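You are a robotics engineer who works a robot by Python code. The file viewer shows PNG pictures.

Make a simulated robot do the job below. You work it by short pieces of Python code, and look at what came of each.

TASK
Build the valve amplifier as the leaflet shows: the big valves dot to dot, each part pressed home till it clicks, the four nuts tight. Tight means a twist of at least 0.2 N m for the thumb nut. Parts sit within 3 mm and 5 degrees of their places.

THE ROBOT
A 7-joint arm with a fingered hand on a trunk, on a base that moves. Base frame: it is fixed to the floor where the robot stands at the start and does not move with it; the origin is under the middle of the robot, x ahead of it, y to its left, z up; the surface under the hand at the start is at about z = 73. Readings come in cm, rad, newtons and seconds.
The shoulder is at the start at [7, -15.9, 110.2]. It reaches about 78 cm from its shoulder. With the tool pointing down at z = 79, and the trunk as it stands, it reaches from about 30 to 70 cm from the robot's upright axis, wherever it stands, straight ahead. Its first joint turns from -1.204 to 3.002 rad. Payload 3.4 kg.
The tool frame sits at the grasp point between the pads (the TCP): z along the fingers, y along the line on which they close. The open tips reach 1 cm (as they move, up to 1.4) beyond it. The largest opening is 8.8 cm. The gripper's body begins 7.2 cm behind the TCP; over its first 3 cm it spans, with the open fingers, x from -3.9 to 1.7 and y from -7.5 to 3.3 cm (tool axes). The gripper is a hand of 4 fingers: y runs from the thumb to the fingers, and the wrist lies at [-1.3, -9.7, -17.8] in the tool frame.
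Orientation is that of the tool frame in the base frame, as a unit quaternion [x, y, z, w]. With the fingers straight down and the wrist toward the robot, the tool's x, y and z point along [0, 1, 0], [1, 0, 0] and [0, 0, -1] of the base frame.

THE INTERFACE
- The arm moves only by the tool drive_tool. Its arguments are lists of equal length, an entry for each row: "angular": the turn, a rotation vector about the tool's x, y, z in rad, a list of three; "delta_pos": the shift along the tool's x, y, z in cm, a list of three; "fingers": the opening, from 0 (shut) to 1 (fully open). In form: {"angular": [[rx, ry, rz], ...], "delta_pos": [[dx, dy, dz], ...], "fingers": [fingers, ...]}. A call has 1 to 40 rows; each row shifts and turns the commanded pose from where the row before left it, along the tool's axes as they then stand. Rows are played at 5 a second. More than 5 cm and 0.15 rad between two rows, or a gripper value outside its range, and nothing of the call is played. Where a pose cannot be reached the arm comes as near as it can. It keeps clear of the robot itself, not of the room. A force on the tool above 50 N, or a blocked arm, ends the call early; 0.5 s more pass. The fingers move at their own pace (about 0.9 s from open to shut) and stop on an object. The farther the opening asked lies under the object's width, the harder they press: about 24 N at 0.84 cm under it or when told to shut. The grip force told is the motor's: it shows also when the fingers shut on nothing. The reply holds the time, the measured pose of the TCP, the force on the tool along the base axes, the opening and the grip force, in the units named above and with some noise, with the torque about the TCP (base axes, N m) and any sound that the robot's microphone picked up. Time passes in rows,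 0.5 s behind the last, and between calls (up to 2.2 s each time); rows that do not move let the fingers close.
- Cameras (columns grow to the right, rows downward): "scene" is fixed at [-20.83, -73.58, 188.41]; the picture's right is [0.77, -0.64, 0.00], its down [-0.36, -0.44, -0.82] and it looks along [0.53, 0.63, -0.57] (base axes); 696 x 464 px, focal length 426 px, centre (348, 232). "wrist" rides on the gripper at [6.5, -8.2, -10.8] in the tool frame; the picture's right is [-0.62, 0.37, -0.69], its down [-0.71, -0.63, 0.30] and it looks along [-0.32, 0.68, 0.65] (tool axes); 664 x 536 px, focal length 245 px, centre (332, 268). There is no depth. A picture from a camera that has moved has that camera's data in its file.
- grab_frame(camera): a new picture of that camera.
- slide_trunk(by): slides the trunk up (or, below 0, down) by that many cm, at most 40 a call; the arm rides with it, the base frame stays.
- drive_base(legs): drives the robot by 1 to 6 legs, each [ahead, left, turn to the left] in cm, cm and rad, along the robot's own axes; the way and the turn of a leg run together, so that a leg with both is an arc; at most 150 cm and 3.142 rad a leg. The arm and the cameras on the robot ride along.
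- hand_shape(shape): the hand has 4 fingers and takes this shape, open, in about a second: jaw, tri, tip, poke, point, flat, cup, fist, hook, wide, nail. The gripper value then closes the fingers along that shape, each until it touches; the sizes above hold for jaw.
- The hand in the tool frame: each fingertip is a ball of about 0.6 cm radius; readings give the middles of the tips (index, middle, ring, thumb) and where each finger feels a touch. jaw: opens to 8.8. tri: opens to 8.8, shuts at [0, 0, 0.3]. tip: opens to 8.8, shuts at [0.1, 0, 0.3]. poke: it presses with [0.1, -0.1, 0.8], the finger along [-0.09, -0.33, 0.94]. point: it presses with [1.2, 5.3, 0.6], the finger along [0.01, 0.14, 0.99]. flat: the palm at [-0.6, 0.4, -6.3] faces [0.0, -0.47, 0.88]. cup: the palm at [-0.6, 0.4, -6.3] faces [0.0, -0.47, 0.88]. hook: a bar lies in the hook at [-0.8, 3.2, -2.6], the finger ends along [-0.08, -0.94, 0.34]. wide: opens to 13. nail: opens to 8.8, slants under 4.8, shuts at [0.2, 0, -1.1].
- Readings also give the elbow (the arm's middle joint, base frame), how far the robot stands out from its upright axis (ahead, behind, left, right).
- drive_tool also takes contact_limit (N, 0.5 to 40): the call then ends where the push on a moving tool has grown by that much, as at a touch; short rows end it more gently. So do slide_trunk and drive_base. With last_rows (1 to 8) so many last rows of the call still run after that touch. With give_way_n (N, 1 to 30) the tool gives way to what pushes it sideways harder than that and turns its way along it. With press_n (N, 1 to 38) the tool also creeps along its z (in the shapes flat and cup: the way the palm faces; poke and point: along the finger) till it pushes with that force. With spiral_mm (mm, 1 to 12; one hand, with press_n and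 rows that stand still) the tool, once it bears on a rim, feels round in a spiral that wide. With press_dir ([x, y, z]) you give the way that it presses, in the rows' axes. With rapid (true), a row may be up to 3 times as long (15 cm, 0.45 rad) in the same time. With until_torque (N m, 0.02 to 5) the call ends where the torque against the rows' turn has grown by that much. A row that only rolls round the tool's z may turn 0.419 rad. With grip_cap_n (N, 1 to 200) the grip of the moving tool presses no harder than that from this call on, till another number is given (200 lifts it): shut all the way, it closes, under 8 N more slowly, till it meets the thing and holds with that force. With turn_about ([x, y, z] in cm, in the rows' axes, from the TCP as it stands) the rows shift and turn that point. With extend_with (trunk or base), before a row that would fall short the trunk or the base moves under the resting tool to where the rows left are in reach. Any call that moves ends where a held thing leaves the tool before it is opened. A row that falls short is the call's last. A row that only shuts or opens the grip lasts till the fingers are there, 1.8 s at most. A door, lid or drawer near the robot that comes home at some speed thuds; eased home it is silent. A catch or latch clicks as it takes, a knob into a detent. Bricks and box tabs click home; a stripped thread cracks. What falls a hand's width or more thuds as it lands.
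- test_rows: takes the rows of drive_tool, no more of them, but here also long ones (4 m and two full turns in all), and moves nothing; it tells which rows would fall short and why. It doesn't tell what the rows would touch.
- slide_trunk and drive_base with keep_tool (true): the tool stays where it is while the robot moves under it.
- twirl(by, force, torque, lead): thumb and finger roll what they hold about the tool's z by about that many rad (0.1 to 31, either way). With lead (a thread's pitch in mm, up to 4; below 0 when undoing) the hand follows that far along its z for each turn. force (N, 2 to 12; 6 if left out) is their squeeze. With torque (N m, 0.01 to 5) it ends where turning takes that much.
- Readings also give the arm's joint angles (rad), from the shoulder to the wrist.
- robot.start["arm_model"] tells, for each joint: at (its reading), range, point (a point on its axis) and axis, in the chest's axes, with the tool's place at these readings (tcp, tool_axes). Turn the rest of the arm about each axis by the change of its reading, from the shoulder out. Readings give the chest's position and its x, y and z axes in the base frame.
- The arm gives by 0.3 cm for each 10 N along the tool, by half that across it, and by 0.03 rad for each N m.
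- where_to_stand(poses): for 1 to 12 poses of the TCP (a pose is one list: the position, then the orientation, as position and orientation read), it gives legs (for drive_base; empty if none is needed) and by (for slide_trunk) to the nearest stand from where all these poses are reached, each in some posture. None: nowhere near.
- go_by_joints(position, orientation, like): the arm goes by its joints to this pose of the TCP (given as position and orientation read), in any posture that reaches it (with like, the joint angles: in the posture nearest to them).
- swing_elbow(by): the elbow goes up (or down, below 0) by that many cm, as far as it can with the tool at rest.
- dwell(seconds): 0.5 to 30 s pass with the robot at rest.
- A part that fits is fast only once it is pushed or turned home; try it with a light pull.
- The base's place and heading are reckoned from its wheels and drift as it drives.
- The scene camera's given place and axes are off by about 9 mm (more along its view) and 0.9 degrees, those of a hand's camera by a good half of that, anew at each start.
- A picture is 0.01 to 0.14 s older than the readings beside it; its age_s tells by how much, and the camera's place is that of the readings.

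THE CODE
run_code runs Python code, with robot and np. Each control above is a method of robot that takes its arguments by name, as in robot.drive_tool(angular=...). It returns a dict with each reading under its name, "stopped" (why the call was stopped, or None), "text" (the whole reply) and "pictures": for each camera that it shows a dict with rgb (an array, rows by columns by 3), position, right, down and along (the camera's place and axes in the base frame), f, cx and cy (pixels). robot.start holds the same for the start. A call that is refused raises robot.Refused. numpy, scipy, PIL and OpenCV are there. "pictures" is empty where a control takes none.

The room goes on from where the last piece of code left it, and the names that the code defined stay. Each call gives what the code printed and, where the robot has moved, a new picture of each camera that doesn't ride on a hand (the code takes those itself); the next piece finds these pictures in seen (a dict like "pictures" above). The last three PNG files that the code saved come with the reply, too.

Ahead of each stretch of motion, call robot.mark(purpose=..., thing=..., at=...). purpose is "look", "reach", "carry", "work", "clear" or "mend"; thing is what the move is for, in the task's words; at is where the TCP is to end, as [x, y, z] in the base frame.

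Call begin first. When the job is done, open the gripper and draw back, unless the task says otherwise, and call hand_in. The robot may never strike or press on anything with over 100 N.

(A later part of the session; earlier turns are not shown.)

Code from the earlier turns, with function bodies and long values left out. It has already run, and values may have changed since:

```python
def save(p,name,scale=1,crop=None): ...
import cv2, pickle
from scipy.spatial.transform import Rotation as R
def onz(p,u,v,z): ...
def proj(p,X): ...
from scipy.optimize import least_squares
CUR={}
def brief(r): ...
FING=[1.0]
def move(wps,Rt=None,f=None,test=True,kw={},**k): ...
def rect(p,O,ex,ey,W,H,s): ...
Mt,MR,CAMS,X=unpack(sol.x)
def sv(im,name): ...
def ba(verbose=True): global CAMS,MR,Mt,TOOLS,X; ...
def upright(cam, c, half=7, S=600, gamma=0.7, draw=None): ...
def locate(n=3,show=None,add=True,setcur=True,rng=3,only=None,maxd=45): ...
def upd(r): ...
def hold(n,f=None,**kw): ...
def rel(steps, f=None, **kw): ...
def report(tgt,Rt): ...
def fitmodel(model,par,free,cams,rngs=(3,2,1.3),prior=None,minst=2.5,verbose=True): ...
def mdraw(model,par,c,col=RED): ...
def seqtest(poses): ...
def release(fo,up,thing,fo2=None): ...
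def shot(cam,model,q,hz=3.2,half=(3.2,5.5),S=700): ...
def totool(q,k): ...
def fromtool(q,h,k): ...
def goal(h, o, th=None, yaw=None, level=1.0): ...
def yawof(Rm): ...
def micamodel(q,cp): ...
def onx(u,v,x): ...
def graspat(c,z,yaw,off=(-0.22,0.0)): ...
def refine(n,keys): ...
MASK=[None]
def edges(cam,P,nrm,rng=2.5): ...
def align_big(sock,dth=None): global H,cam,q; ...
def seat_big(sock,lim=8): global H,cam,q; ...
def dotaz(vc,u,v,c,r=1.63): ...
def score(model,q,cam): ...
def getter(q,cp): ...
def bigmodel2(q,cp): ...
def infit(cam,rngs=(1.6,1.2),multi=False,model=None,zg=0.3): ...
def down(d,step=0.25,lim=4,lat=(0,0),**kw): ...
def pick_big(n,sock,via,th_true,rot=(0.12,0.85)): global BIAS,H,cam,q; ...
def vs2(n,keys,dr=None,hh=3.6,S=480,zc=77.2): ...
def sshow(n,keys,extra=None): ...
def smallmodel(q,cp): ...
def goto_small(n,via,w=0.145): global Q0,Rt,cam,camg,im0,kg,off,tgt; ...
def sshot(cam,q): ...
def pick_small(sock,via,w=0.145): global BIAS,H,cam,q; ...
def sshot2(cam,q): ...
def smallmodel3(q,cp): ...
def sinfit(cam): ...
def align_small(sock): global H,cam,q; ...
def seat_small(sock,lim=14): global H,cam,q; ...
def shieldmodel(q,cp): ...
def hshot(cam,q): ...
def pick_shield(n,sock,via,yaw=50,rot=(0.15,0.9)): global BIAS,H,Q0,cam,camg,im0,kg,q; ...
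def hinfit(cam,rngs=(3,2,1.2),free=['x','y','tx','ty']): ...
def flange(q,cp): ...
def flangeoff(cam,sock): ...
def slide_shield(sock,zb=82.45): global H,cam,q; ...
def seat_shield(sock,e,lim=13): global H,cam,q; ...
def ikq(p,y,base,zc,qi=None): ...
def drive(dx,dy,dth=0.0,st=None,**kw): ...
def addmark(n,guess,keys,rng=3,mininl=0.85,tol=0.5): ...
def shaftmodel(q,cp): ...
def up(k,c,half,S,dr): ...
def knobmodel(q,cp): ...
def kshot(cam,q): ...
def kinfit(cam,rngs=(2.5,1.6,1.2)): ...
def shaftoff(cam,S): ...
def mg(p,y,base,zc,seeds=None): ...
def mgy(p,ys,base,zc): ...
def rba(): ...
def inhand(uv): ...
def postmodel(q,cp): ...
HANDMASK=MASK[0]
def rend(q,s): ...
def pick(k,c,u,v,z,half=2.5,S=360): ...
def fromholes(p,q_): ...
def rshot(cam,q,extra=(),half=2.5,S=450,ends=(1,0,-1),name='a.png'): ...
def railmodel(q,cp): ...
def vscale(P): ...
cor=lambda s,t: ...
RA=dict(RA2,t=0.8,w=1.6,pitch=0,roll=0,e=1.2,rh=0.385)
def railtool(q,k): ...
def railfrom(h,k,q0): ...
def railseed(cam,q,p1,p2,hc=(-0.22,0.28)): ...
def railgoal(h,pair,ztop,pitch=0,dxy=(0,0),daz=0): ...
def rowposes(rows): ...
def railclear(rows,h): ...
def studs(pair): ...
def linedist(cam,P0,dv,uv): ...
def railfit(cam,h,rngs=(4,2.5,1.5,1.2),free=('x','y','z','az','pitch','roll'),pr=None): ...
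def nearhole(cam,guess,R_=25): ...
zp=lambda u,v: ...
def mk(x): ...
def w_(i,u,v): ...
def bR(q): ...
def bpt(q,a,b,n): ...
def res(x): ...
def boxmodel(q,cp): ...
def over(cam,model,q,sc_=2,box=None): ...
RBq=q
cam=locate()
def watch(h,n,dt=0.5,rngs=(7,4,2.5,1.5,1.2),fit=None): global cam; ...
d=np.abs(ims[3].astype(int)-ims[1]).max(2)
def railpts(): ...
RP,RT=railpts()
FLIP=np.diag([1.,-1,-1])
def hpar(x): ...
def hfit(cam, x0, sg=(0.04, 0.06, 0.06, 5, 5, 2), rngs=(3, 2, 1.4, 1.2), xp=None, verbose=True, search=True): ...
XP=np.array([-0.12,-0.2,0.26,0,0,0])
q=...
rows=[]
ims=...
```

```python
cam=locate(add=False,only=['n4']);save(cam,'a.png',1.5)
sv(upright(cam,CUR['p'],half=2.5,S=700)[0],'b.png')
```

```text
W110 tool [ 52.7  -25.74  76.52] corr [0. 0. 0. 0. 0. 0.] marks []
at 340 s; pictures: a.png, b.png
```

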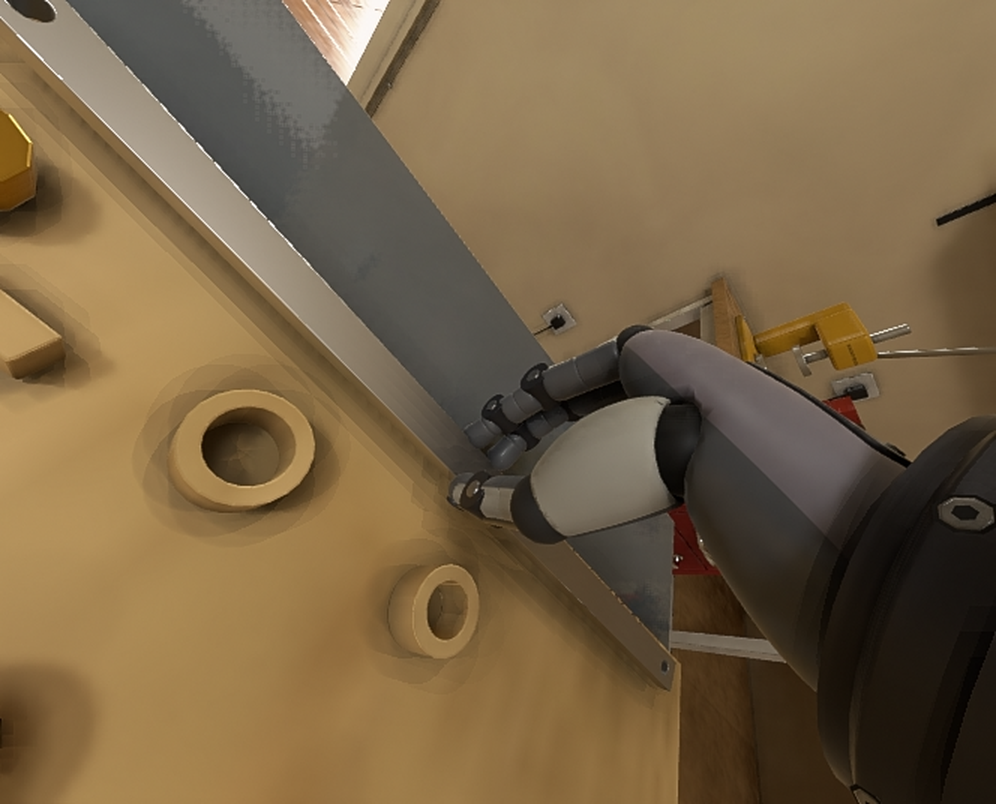

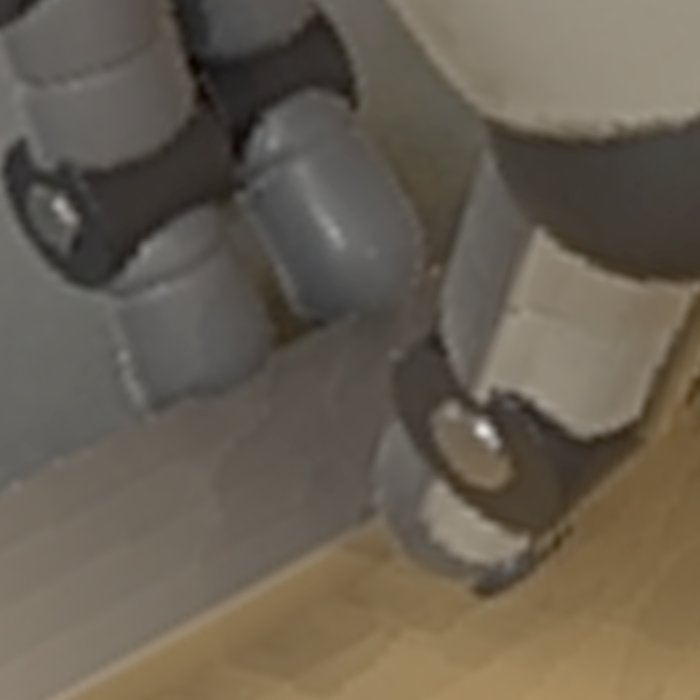

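```python
robot.mark(purpose='mend',thing='rail',at=(CUR['p']-[0,0,0.45]).tolist())
r=rel([(0,0,-0.45),(0,0,0)],f=[0.0,0.35]);print(r['text'][-200:])
cam=locate(add=False,only=['n4']);save(cam,'a.png',1.5)
```

```text
stopped: None | clock=341.1 position=[52.57, -25.64, 76.06] contact_force=[-0.6, 0.5, -0.2] wrist_torque=[-0.01, -0.03, -0.01] width=2.92 grasp_force=0.1 joint angles=[1.63, 0.86, 0.016, 1.148, 1.696, 0.614, -0.798] yaw=-89.2 zaxis [ 0.  0. -1.]
   > joints allow a turn about the tool's z of: [0.698, -0.349]
t x, y, heading: [0.11, 15.9, 0.356]
stands out: [46.3, 25.4, 26.4, 62.5]
chest position: [0.06, 16.01, 120.56]
chest axes: [[0.9371, 0.349, -0.0005], [-0.349, 0.9371, 0.0019], [0.0011, -0.0016, 1.0]]
W111 tool [ 52.72 -25.72  76.08] corr [0. 0. 0. 0. 0. 0.] marks []
at 341 s; pictures: scene, a.png
```

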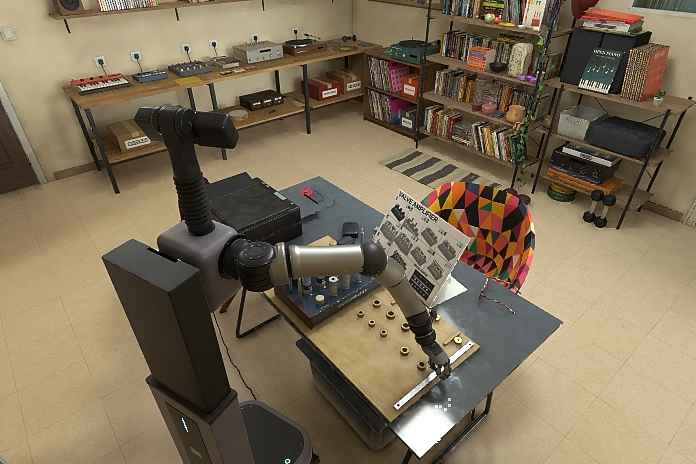

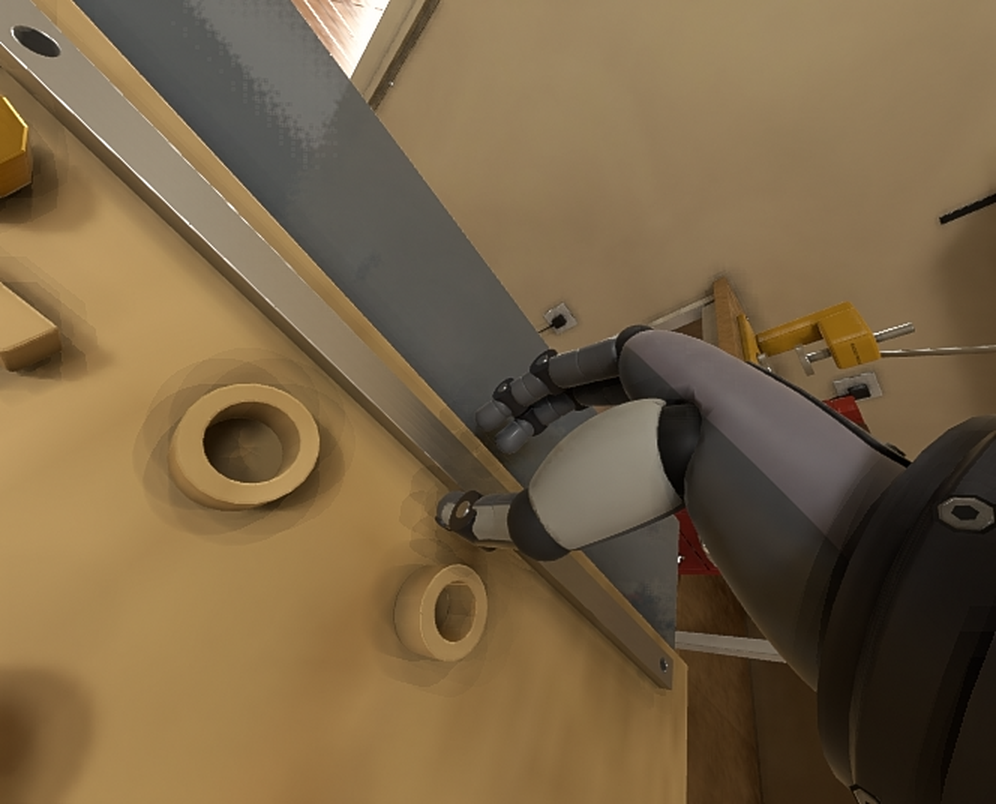

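```python
print(onz(cam,455/1.5,612/1.5,76.0),onz(cam,250/1.5,440/1.5,76.0))
MASK[0]=HANDMASK
q=fitmodel(railmodel,dict(RBq,x=52.5,y=-25.5,az=1.3),['x','y','az','z'],[cam],rngs=(5,3,2,1.3));MASK[0]=None
RBq=q
# board edge
print(onz(cam,300/1.5,283/1.5,74.25),onz(cam,60/1.5,20/1.5,74.25),onz(cam,640/1.5,615/1.5,74.25))
r=rel([(0,0,0.6),(0,0,0.6)])
r=upd(robot.hand_shape(shape='nail'));FING[0]=1.0
r=hold(1,0.33);print(r['fingertips'])
cam=locate(add=False,only=['n4']);save(cam,'a.png',1.5)
sv(upright(cam,CUR['p']+[0,0,0.8],half=3,S=800)[0],'b.png')
```

```text
[ 50.91195004 -20.79734241  76.        ] [ 58.91434427 -20.74431972  76.        ]
{'x': '52.573±0.005', 'y': '-25.585±0.004', 'az': '1.918±0.013', 'z': '75.092±0.005'} inl 0.66
[ 62.08459071 -26.4997016   74.25      ] [ 71.21933625 -26.65727473  74.25      ] [ 36.95984255 -28.1045676   74.25      ]
stopped: None | clock=342.1 position=[52.45, -25.78, 77.28] contact_force=[0.5, 0.0, -0.7] wrist_torque=[-0.01, 0.02, 0.0] width=2.92 grasp_force=0.1 joint angles=[1.71, 0.857, -0.045, 1.203, 1.696, 0.613, -0.794] yaw=-89.2 zaxis [ 0.  0. -1.]
   > joints allow a turn about the tool's z of: [0.698, -0.349]
stopped: None | clock=345.0 position=[52.45, -25.76, 77.29] contact_force=[0.2, -0.2, 0.1] wrist_torque=[-0.01, 0.01, 0.01] width=2.92 grasp_force=0.1 joint angles=[1.71, 0.857, -0.045, 1.203, 1.696, 0.614, -0.794] yaw=-89.2 zaxis [ 0.  0. -1.]
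   > mean force: [-0.19, 0.0, -0.06]
   > joints allow a turn about the tool's z of: [0.698, -0.349]
[[0.08, 2.05, -1.04], [-0.66, -0.35, -3.82], [-2.06, -0.64, -4.55], [0.08, -2.02, -1.2]]
W112 tool [ 52.6  -25.77  77.35] corr [0. 0. 0. 0. 0. 0.] marks []
at 345 s; pictures: scene, a.png, b.png
```

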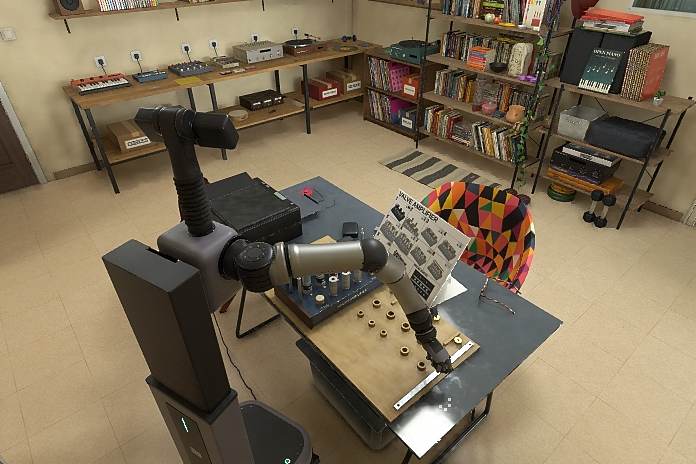

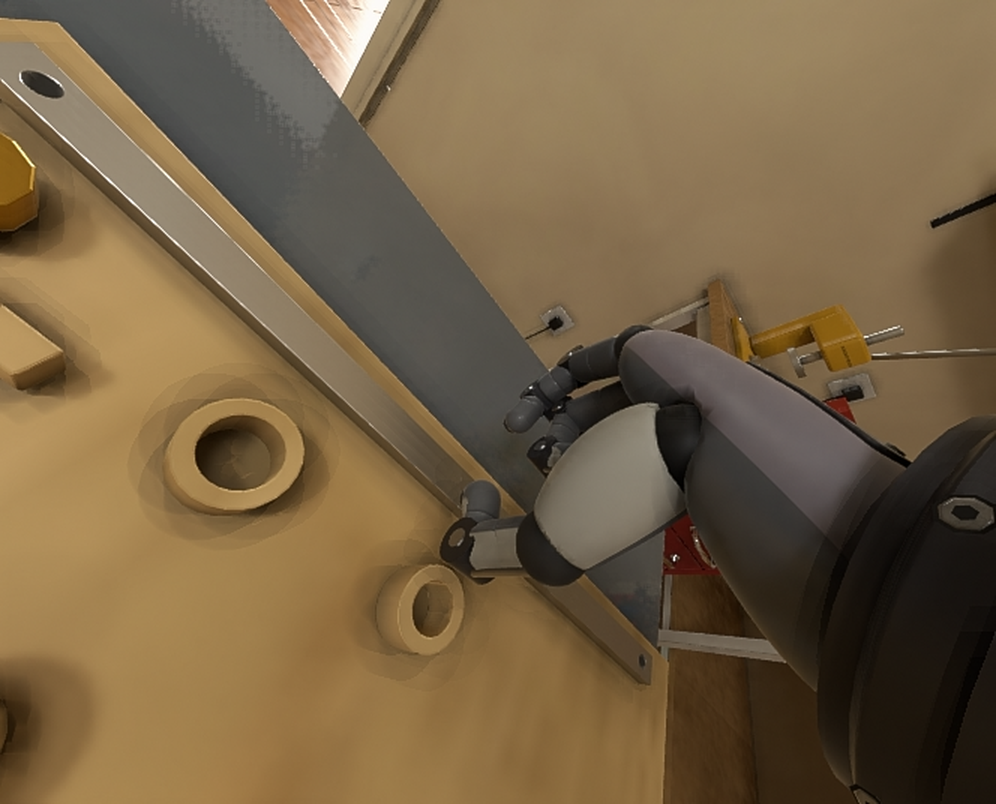

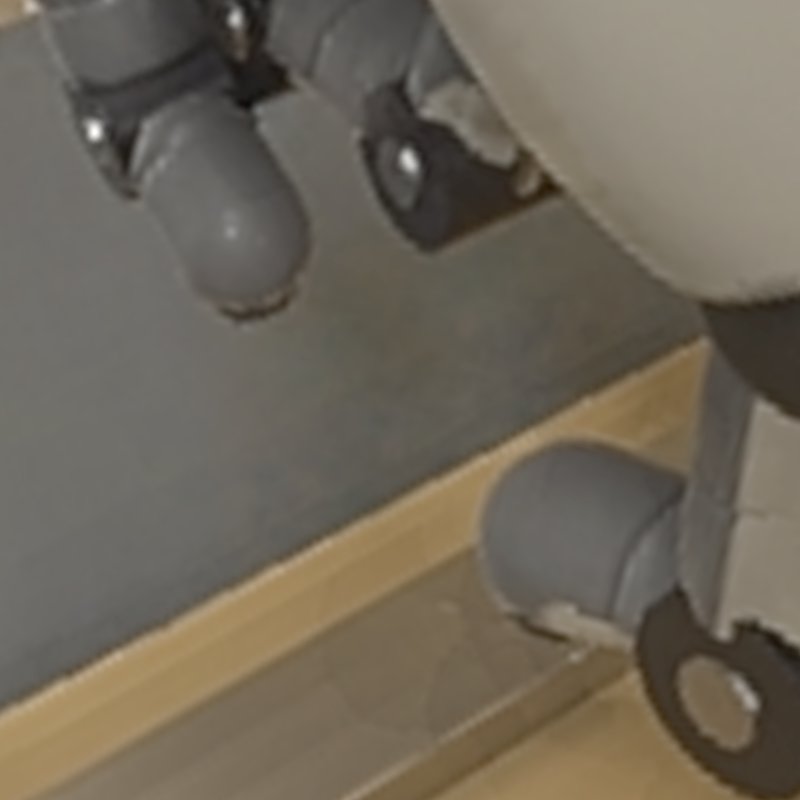

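```python
def sideview(k,x0,tips=None,y=(-5,4),z=(-4,2),s=90):
    c=CAMS[k];t,Rt=TOOLS[k]
    im=rect(c,t+Rt@[x0,y[0],z[0]],Rt[:,1],Rt[:,2],y[1]-y[0],z[1]-z[0],s);im=(255*(im/255.)**0.7).astype(np.uint8).copy()
    for yy in range(y[0],y[1]+1):
        for zz in range(z[0],z[1]+1): cv2.drawMarker(im,(int((yy-y[0])*s),int((zz-z[0])*s)),(0,255,0) if yy or zz else (255,0,255),cv2.MARKER_CROSS,6,1)
    for p in tips or []:
        cv2.drawMarker(im,(int((p[1]-y[0])*s),int((p[2]-z[0])*s)),(255,0,0),cv2.MARKER_TILTED_CROSS,10,1)
    return im
a=sideview('W112',0.08,[[0.08,2.05,-1.04],[0.08,-2.02,-1.2]]);b=sideview('W112',0.75)
c=sideview('W111',0.0,[[0,-2.1,0.15]]);d=sideview('W111',1.3)
sv(np.vstack([np.hstack([a,b]),np.hstack([c,d])]),'a.png')
```

```text
at 345 s; pictures: a.png
```

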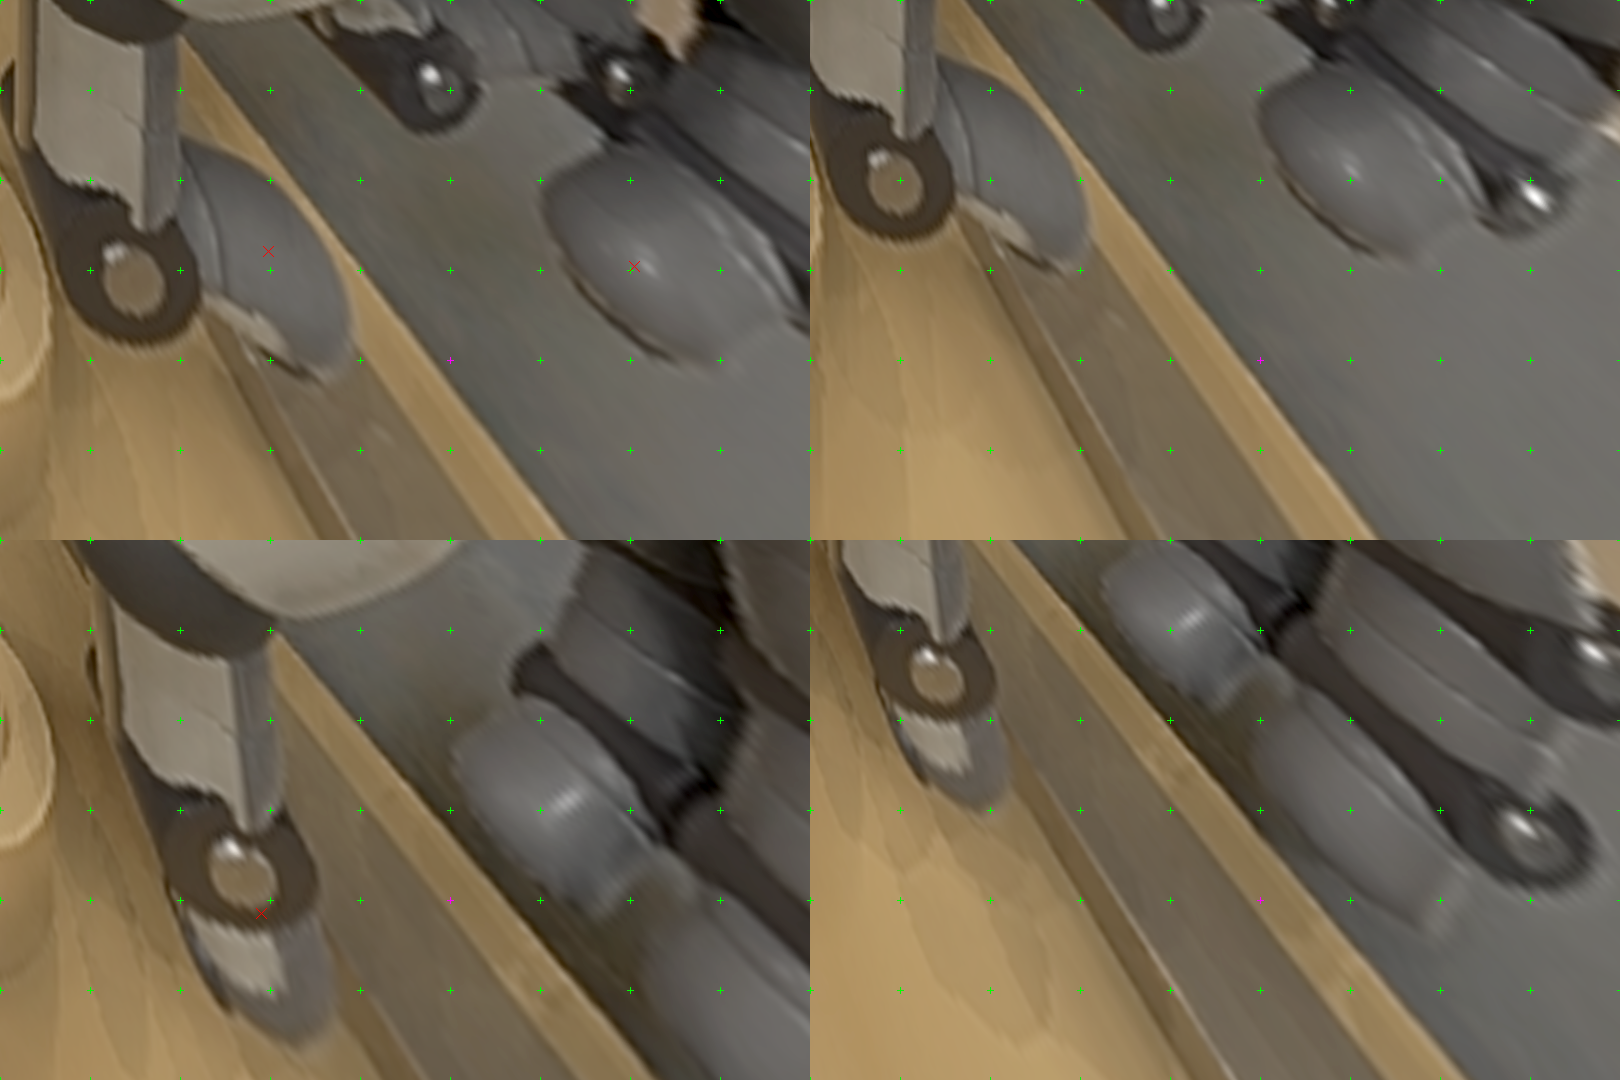

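```python
q=RBq
tgt,Rt=graspat((q['x'],q['y']),75.05,q['az']-90,off=(0.08,0.12))
robot.mark(purpose='reach',thing='rail',at=(tgt-[0,0,1.1]).tolist())
r=move([tgt],Rt,0.22,v=0.9,nmin=4);print(r['fingertips'])
cam=locate(add=False,only=['n4']);report(tgt,Rt)
MASK[0]=HANDMASK
q=fitmodel(railmodel,q,['x','y','az','z'],[cam],rngs=(4,2,1.3));MASK[0]=None
print(np.round(railtool(q,cam['key'])[0],2));save(cam,'a.png',1.5)
sv(upright(cam,CUR['p']+[0,0,0.5],half=3,S=800,draw=mdraw(railmodel,q,cam))[0],'b.png')
```

```text
stopped: None | clock=346.5 position=[52.46, -25.3, 75.05] contact_force=[0.2, 0.7, 0.2] wrist_torque=[0.01, 0.03, 0.0] width=2.08 grasp_force=0.0 joint angles=[1.599, 0.838, 0.009, 1.141, 1.705, 0.588, -0.784] yaw=-88.4 zaxis [-0.002  0.002 -1.   ]
   > joints allow a turn about the tool's z of: [0.698, -0.349]
   rows 4 err [0.08 0.15 0.  ] rot err [ 0.002  0.002 -0.004]
[[0.18, 1.58, -1.15], [-0.7, -0.3, -4.03], [-2.1, -0.56, -4.72], [0.11, -1.71, -1.25]]
W113 tool [ 52.54 -25.33  75.12] corr [0. 0. 0. 0. 0. 0.] marks []
   err [0.05 0.13 0.07] rot err [ 0.003  0.002 -0.003]
{'x': '52.573±0.006', 'y': '-25.565±0.004', 'az': '1.967±0.014', 'z': '75.134±0.005'} inl 0.56
[ 0.02  0.23 -0.01]
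at 346 s; pictures: scene, a.png, b.png
```

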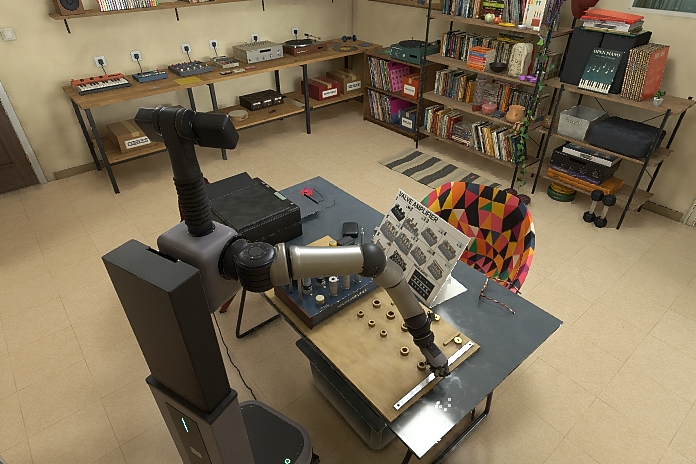

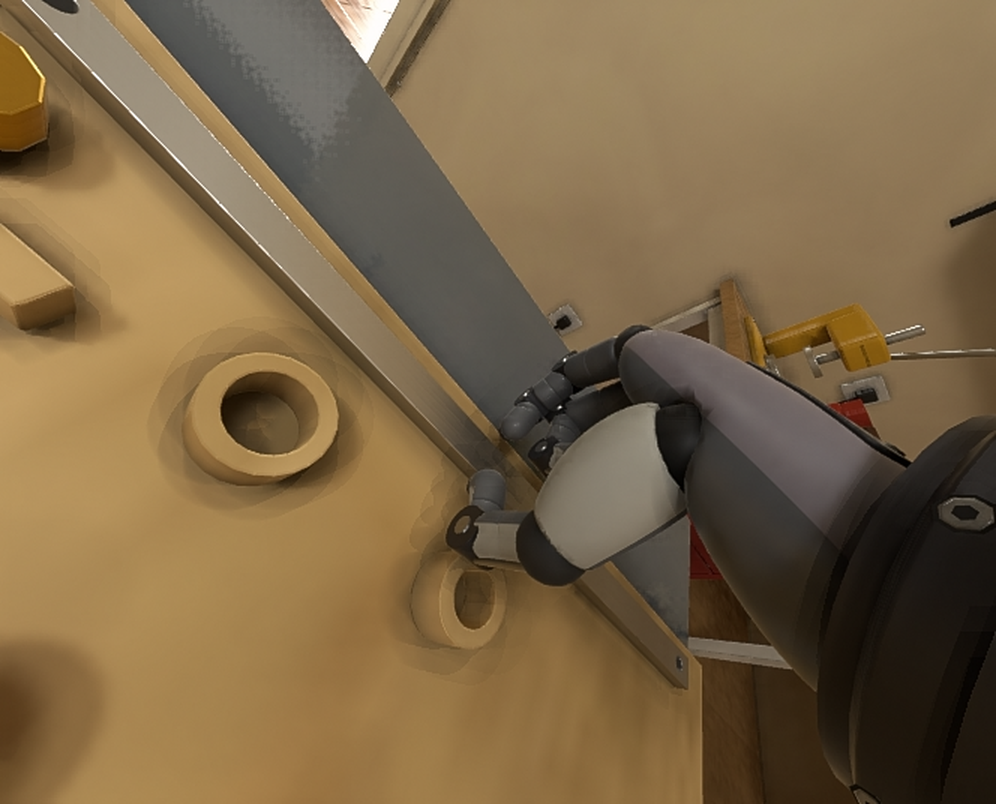

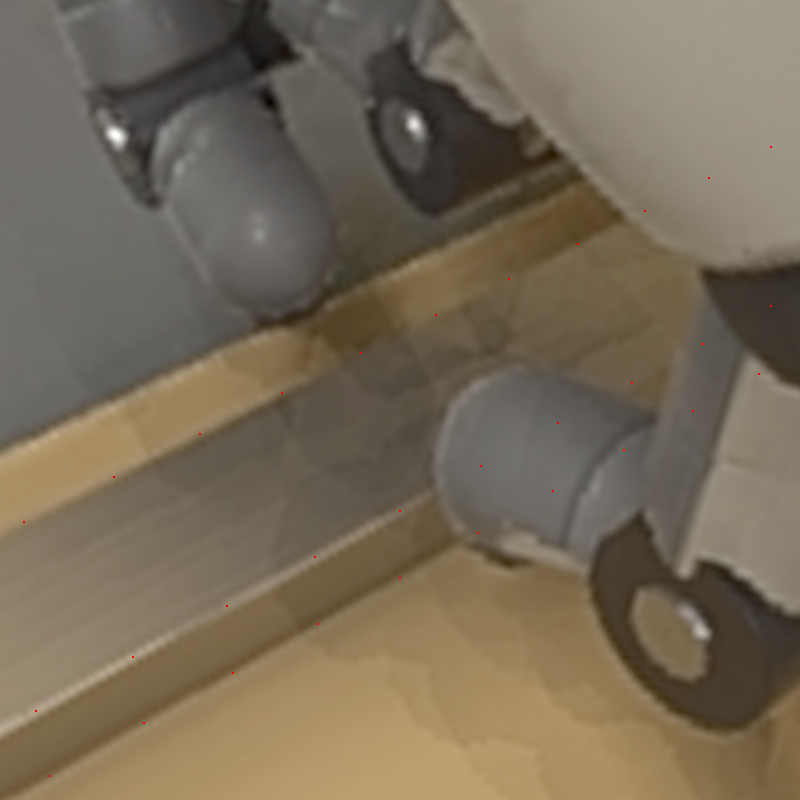

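```python
d=CUR['R']@np.array([-0.1,0.22,0])
r=down(1.5,step=0.3,lim=2.5,lat=d[:2]);print(r['fingertips'])
r=hold(3,0.0,grip_cap_n=6,press_n=3.5);print(r['fingertips'])
cam=locate(add=False,only=['n4'])
MASK[0]=HANDMASK
q=fitmodel(railmodel,q,['x','y','az','z'],[cam],rngs=(4,2,1.3));MASK[0]=None
print(np.round(railtool(q,cam['key'])[0],2));save(cam,'a.png',1.5)
sv(upright(cam,CUR['p']+[0,0,1.0],half=3,S=800,draw=mdraw(railmodel,q,cam))[0],'b.png')
```

```text
stopped: stopped in row 5: the force on the tool changed by as much as was asked; the commanded pose now lies on the row's line, as far along as the tool got | clock=347.9 position=[52.31, -25.68, 74.54] contact_force=[0.6, 0.8, 0.3] wrist_torque=[-0.01, -0.02, -0.03] width=2.01 grasp_force=0.0 joint angles=[1.573, 0.843, 0.028, 1.119, 1.714, 0.585, -0.798] yaw=-88.5 zaxis [-0.002  0.004 -1.   ]
   > joints allow a turn about the tool's z of: [0.698, -0.349]
   > stopped in row 5: the force on the tool changed by as much as was asked; the commanded pose now lies on the row's line, as far along as the tool got
[[0.25, 1.56, -1.08], [-0.7, -0.3, -4.03], [-2.06, -0.59, -4.69], [0.2, -1.59, -1.21]]
stopped: None | clock=350.4 position=[52.31, -25.47, 74.33] contact_force=[0.2, 0.1, 1.2] wrist_torque=[-0.01, 0.0, -0.03] width=0.01 grasp_force=5.7 joint angles=[1.56, 0.84, 0.033, 1.11, 1.717, 0.583, -0.798] yaw=-88.4 zaxis [-0.002  0.002 -1.   ]
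   > mean force: [-0.12, -0.35, 2.51]
   > joints allow a turn about the tool's z of: [0.698, -0.349]
[[0.55, 0.23, -1.12], [-0.71, -0.38, -4.4], [-2.07, -0.66, -4.89], [0.26, -0.6, -1.18]]
W114 tool [ 52.41 -25.54  74.42] corr [0. 0. 0. 0. 0. 0.] marks []
{'x': '52.519±0.079', 'y': '-25.494±0.028', 'az': '1.935±0.016', 'z': '75.045±0.033'} inl 0.53
[ 0.11 -0.04 -0.62]
at 350 s; pictures: scene, a.png, b.png
```

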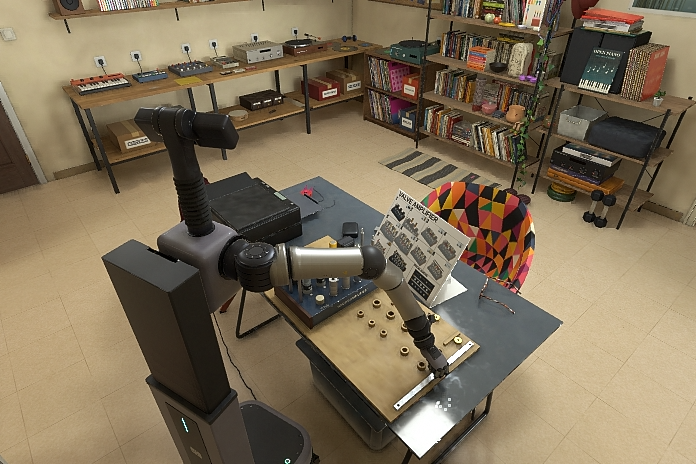

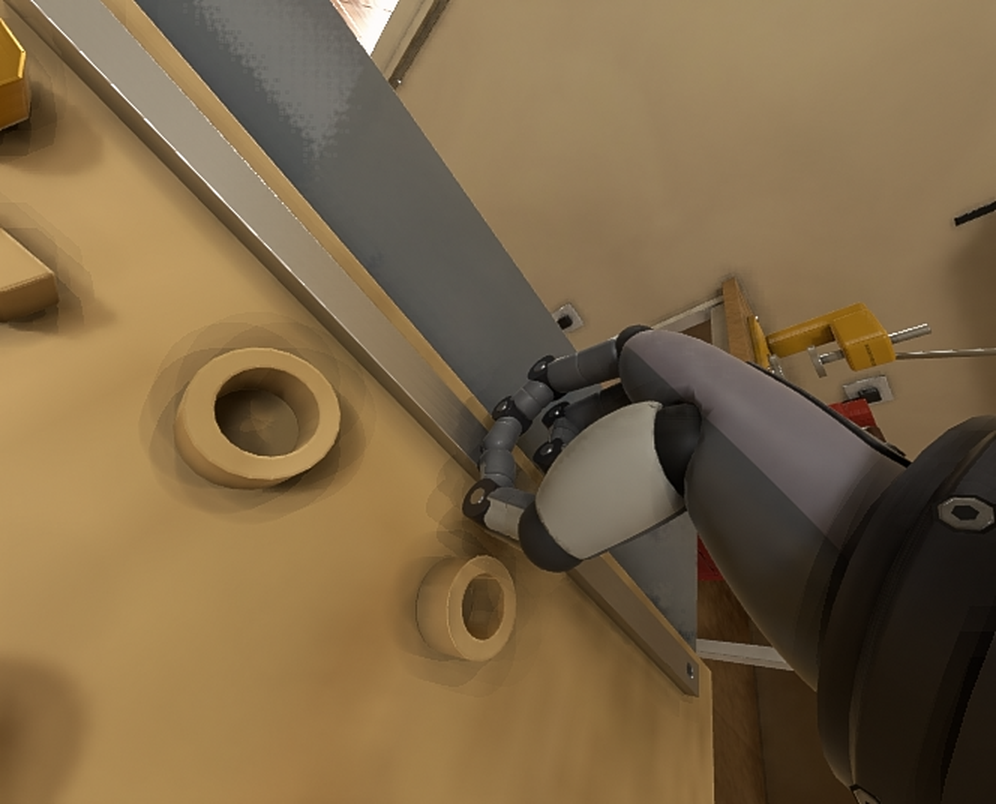

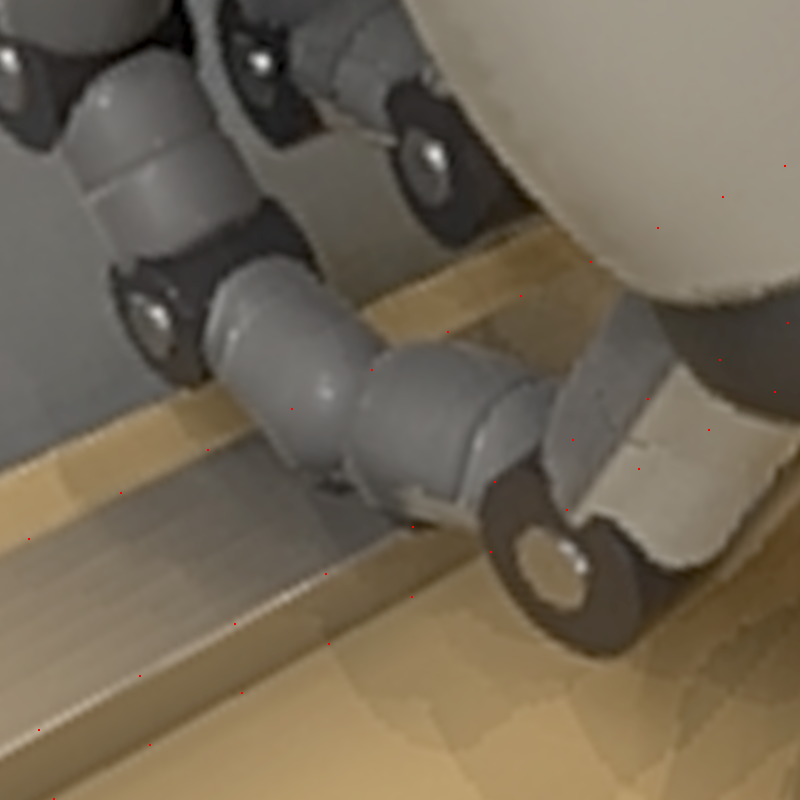

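```python
robot.mark(purpose='mend',thing='rail',at=(CUR['p']-[0,0,0.8]).tolist())
r=rel([(0,0,0.2),(0,0,0),(0,0,0),(0,0,-0.35),(0,0,-0.3),(0,0,-0.2)],f=[0.28]*6);print(r['fingertips'])
r=hold(3,press_n=3.5);print(r['fingertips'])
cam=locate(add=False,only=['n4'])
MASK[0]=HANDMASK
q=fitmodel(railmodel,dict(q,z=75.1),['x','y','az','z'],[cam],rngs=(4,2,1.3),prior=dict(x=.03,z=.03));MASK[0]=None
print(np.round(railtool(q,cam['key'])[0],2))
sv(upright(cam,CUR['p']+[0,0,1.0],half=3,S=800,draw=mdraw(railmodel,q,cam))[0],'b.png')
```

```text
stopped: None | clock=352.0 position=[52.48, -25.6, 73.87] contact_force=[4.1, -1.4, 2.7] wrist_torque=[0.14, 0.13, -0.16] width=2.55 grasp_force=0.2 joint angles=[1.529, 0.841, 0.059, 1.08, 1.735, 0.585, -0.813] yaw=-88.6 zaxis [-0.002  0.004 -1.   ]
   > touch: [-, -, -, [-0.61, -3.98, -1.91]]
   > joints allow a turn about the tool's z of: [0.698, -0.349]
[[0.23, 1.82, -1.05], [-0.7, -0.27, -3.9], [-2.09, -0.61, -4.63], [0.33, -1.85, -1.2]]
stopped: None | clock=352.9 position=[52.67, -25.56, 73.92] contact_force=[6.0, -2.7, 3.5] wrist_torque=[0.17, 0.12, -0.2] width=2.54 grasp_force=0.0 joint angles=[1.525, 0.84, 0.063, 1.075, 1.738, 0.586, -0.819] yaw=-88.7 zaxis [ 0.002  0.006 -1.   ]
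   > mean force: [4.57, -2.25, 2.72]
   > touch: [-, -, -, [-0.72, -3.92, -1.85]]
   > joints allow a turn about the tool's z of: [0.698, -0.349]
[[0.23, 1.82, -1.05], [-0.7, -0.27, -3.9], [-2.09, -0.61, -4.63], [0.17, -1.93, -1.19]]
W115 tool [ 52.71 -25.6   73.92] corr [0. 0. 0. 0. 0. 0.] marks []
{'x': '52.687±0.065', 'y': '-25.557±0.023', 'az': '1.822±0.017', 'z': '75.111±0.026'} inl 0.50
[-0.02 -0.05 -1.19]
at 353 s; pictures: scene, b.png
```

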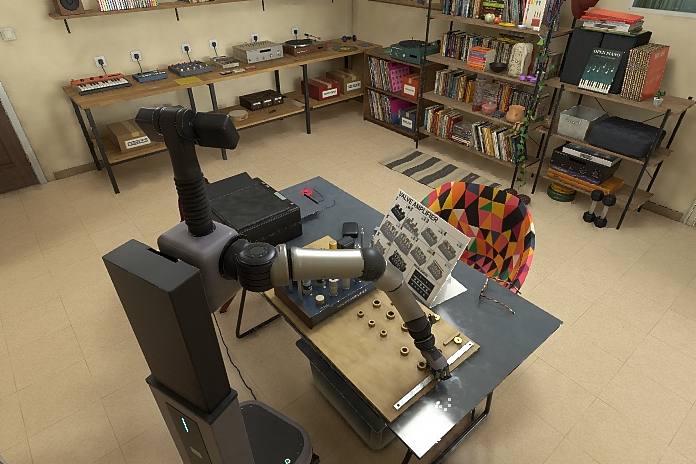

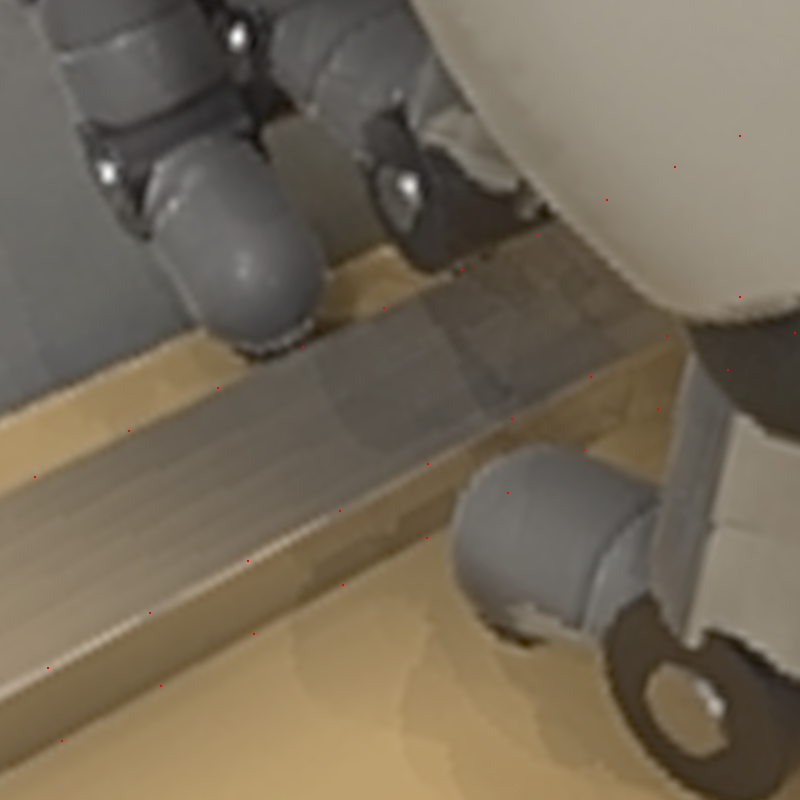

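```python
r=rel([(0,-0.1,0),(0,0,-0.2)],f=[0.21,0.21]);print(r['fingertips'])
r=hold(4,press_n=3.5);print(r['fingertips'])
cam=locate(add=False,only=['n4'])
MASK[0]=HANDMASK
q=fitmodel(railmodel,dict(q,z=75.1),['x','y','az','z'],[cam],rngs=(4,2,1.3),prior=dict(x=.03,z=.03));MASK[0]=None
print(np.round(railtool(q,cam['key'])[0],2))
sv(upright(cam,CUR['p']+[0,0,1.0],half=3,S=800,draw=mdraw(railmodel,q,cam))[0],'b.png')
```

```text
stopped: None | clock=354.4 position=[52.34, -25.62, 73.69] contact_force=[2.1, -0.8, 3.8] wrist_torque=[-0.04, 0.01, -0.07] width=1.89 grasp_force=0.1 joint angles=[1.511, 0.838, 0.063, 1.07, 1.735, 0.579, -0.813] yaw=-88.4 zaxis [-0.002 -0.    -1.   ]
   > touch: [[0.48, 1.1, -0.54], -, -, [-0.61, -3.8, -2.1]]
   > joints allow a turn about the tool's z of: [0.524, -0.349]
[[0.2, 1.34, -1.05], [-0.72, -0.31, -3.99], [-2.09, -0.61, -4.63], [0.36, -1.45, -1.22]]
stopped: None | clock=355.3 position=[52.37, -25.66, 73.73] contact_force=[2.1, -1.5, 3.8] wrist_torque=[-0.11, 0.03, -0.11] width=2.02 grasp_force=0.1 joint angles=[1.515, 0.836, 0.059, 1.072, 1.731, 0.583, -0.808] yaw=-88.5 zaxis [ 0.    -0.002 -1.   ]
   > mean force: [2.61, -0.92, 4.49]
   > touch: [[0.57, 1.15, -0.44], -, -, [-0.56, -3.87, -2.14]]
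   > joints allow a turn about the tool's z of: [0.524, -0.349]
[[0.2, 1.34, -1.05], [-0.72, -0.31, -3.99], [-2.09, -0.61, -4.63], [0.21, -1.61, -1.18]]
W116 tool [ 52.56 -25.76  73.76] corr [0. 0. 0. 0. 0. 0.] marks []
{'x': '52.688±0.028', 'y': '-25.573±0.011', 'az': '1.923±0.016', 'z': '75.119±0.012'} inl 0.50
[ 0.13 -0.18 -1.36]
at 355 s; pictures: scene, b.png
```

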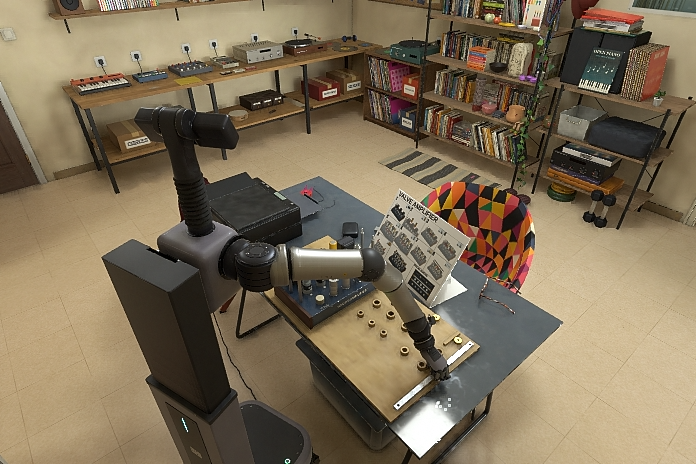

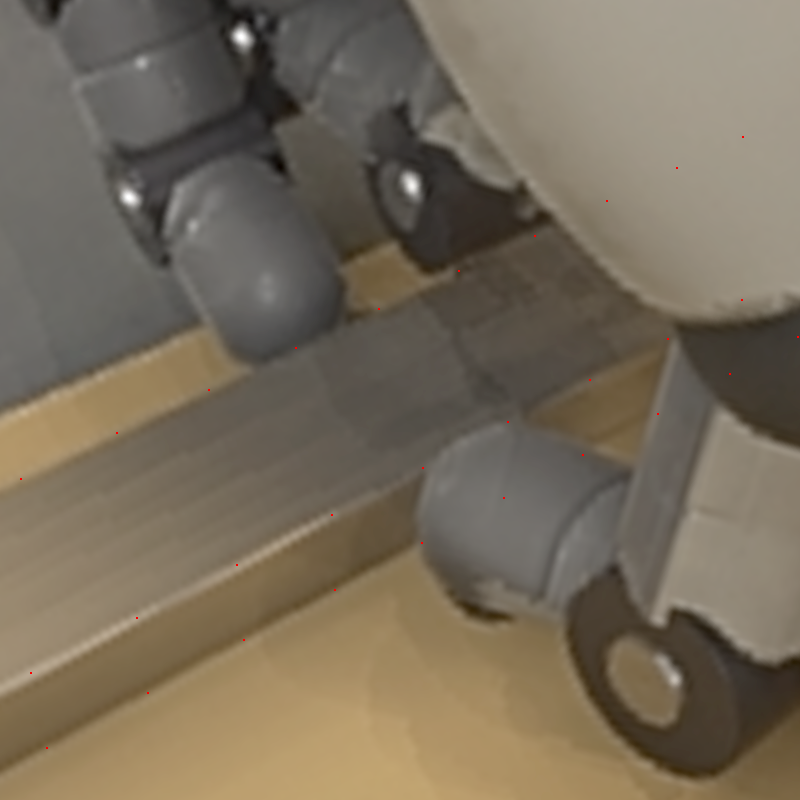

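```python
r=hold(3,0.0,grip_cap_n=6,press_n=3.0);print(r['fingertips'])
cam=locate(add=False,only=['n4'])
MASK[0]=HANDMASK
q=fitmodel(railmodel,dict(q,z=75.1),['x','y','az','z'],[cam],rngs=(4,2,1.3),prior=dict(x=.03,z=.03));MASK[0]=None
print(np.round(railtool(q,cam['key'])[0],2))
sv(upright(cam,CUR['p']+[0,0,1.0],half=3,S=800,draw=mdraw(railmodel,q,cam))[0],'b.png')
```

```text
stopped: None | clock=356.6 position=[52.27, -25.66, 73.77] contact_force=[-0.7, -1.3, 0.6] wrist_torque=[-0.02, -0.04, 0.0] width=1.33 grasp_force=6.2 joint angles=[1.52, 0.838, 0.056, 1.079, 1.726, 0.578, -0.805] yaw=-88.5 zaxis [-0.002  0.002 -1.   ]
   > mean force: [1.27, -2.26, 3.33]
   > touch: [[0.2, 0.65, -0.85], -, -, [0.22, -0.95, -1.13]]
   > joints allow a turn about the tool's z of: [0.524, -0.349]
[[0.21, 1.12, -1.18], [-0.7, -0.26, -4.36], [-2.2, -0.58, -5.04], [0.2, -1.45, -1.19]]
W117 tool [ 52.36 -25.65  73.77] corr [0. 0. 0. 0. 0. 0.] marks []
{'x': '52.663±0.061', 'y': '-25.458±0.022', 'az': '1.847±0.017', 'z': '75.171±0.024'} inl 0.55
[ 0.3  -0.19 -1.4 ]
at 357 s; pictures: scene, b.png
```

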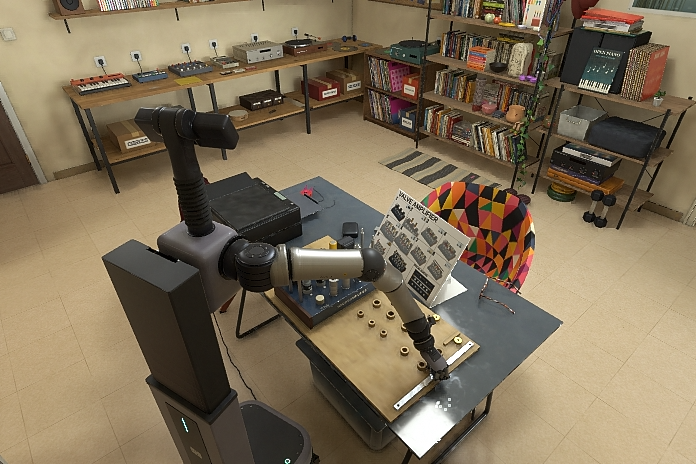

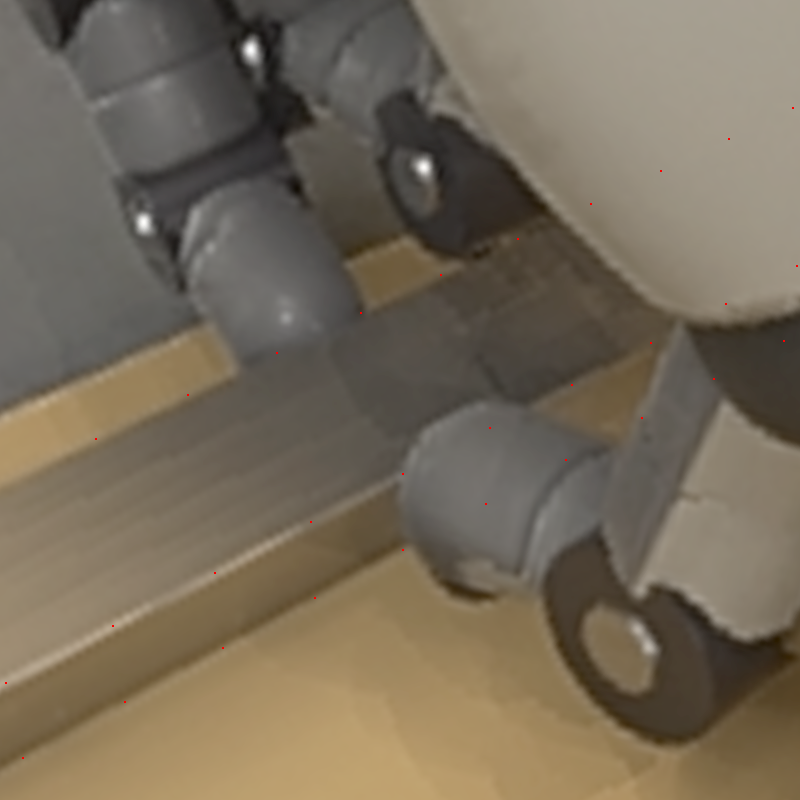

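```python
robot.mark(purpose='carry',thing='rail',at=[51.3,22.8,91.1])
XP=np.array([0.27,-0.18,-1.37,0,0,0])
x0,q=hfit(cam,XP)
r=rel([(0,0,0.3),(0,0,0.5),(0,0,0.6)]);print(r['fingertips'])
def watch(x,n,dt=0.8,xp=None):
    global cam
    for i in range(n):
        cam=locate(n=2,add=False,only=['n4']);x,q=hfit(cam,x,xp=xp,sg=(.04,.08,.1,8,8,4));r=CUR['r'];print('     t',r['clock'],r['fingertips'][0],r['fingertips'][3],r['grasp_force'])
        if i<n-1: r=hold(max(1,int((dt-0.5)/0.2+0.5)))
    return x,q
import io,contextlib
_b=brief
def brief(r): print('stopped:',r['stopped'],r['clock'],r['position'],'F',r['contact_force'],'T',r['wrist_torque'],'w',r['width'],'g',r['grasp_force'],[l for l in r['text'].split('\n') if l.startswith(('touch','heard','mean','stopped'))])
x,q=watch(x0,5,0.9,xp=x0)
rshot(cam,q,ends=(0.7,0,-1))
```

```text
W117 in hand [ 0.26 -0.16 -1.36 -0.21 -0.12 -1.56] inl 0.75 ends [ 35.45 -26.04  75.13] [ 69.79 -24.94  75.12]
stopped: None | clock=357.8 position=[52.13, -25.68, 75.0] contact_force=[0.5, 1.2, -1.1] wrist_torque=[0.04, 0.04, -0.03] width=1.19 grasp_force=5.8 joint angles=[1.6, 0.85, 0.01, 1.145, 1.691, 0.585, -0.782] yaw=-88.5 zaxis [-0.002  0.002 -1.   ]
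   > touch: [[0.12, 0.7, -0.91], -, -, [0.17, -0.88, -1.14]]
   > joints allow a turn about the tool's z of: [0.698, -0.349]
[[0.17, 1.11, -0.95], [-0.77, -0.18, -4.91], [-2.06, -0.37, -5.47], [0.2, -1.45, -1.19]]
W118 tool [ 52.27 -25.7   75.08] corr [0. 0. 0. 0. 0. 0.] marks []
W118 in hand [ 0.25 -0.17 -1.3   0.12 -0.26 -0.07] inl 0.74 ends [ 35.34 -25.99  76.33] [ 69.68 -25.06  76.42]
     t 357.8 [0.17, 1.11, -0.95] [0.2, -1.45, -1.19] 5.8
stopped: None 358.3 [52.14, -25.7, 74.99] F [-0.1, -0.3, -1.0] T [-0.01, -0.01, 0.04] w 1.18 g 5.7 ['mean force: [-0.08, 0.27, -0.83]', 'touch: [[0.19, 0.65, -0.88], -, -, [0.19, -0.92, -1.09]]']
W119 tool [ 52.28 -25.72  75.07] corr [0. 0. 0. 0. 0. 0.] marks []
W119 in hand [ 0.25 -0.18 -1.29 -0.23 -0.3   0.13] inl 0.73 ends [ 35.36 -26.11  76.3 ] [ 69.69 -24.96  76.41]
     t 358.3 [0.33, 1.09, -1.03] [0.2, -1.45, -1.19] 5.7
stopped: None 358.8 [52.14, -25.7, 74.98] F [-0.2, 0.5, -1.4] T [0.01, -0.02, 0.04] w 1.18 g 6.0 ['mean force: [0.13, -0.09, -1.11]', 'touch: [[0.2, 0.62, -0.91], -, -, [0.22, -0.94, -1.13]]']
W120 tool [ 52.28 -25.72  75.06] corr [0. 0. 0. 0. 0. 0.] marks []
W120 in hand [ 0.25 -0.18 -1.29 -0.23 -0.33  0.12] inl 0.75 ends [ 35.36 -26.11  76.28] [ 69.69 -24.96  76.41]
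     t 358.8 [0.33, 1.09, -1.03] [0.2, -1.45, -1.19] 6.0
stopped: None 359.3 [52.14, -25.69, 74.98] F [-0.6, -0.5, -0.8] T [0.02, -0.02, 0.01] w 1.18 g 5.8 ['mean force: [0.2, -0.09, -0.83]', 'touch: [[0.15, 0.69, -0.91], -, -, [0.14, -0.83, -1.11]]']
W121 tool [ 52.28 -25.71  75.06] corr [0. 0. 0. 0. 0. 0.] marks []
W121 in hand [ 0.25 -0.18 -1.29 -0.23 -0.37  0.15] inl 0.73 ends [ 35.36 -26.09  76.27] [ 69.69 -24.95  76.43]
     t 359.3 [0.33, 1.09, -1.03] [0.2, -1.45, -1.19] 5.8
stopped: None 359.8 [52.14, -25.69, 74.98] F [0.1, -0.3, -1.0] T [0.0, 0.01, -0.01] w 1.18 g 6.1 ['mean force: [-0.1, -0.07, -1.44]', 'touch: [[0.18, 0.7, -0.94], -, -, [0.21, -0.91, -1.13]]']
W122 tool [ 52.28 -25.71  75.06] corr [0. 0. 0. 0. 0. 0.] marks []
W122 in hand [ 0.25 -0.17 -1.28 -0.23 -0.4   0.04] inl 0.70 ends [ 35.36 -26.1   76.26] [ 69.69 -24.96  76.42]
     t 359.8 [0.33, 1.09, -1.03] [0.2, -1.45, -1.19] 6.1
at 360 s; pictures: scene, a.png
```

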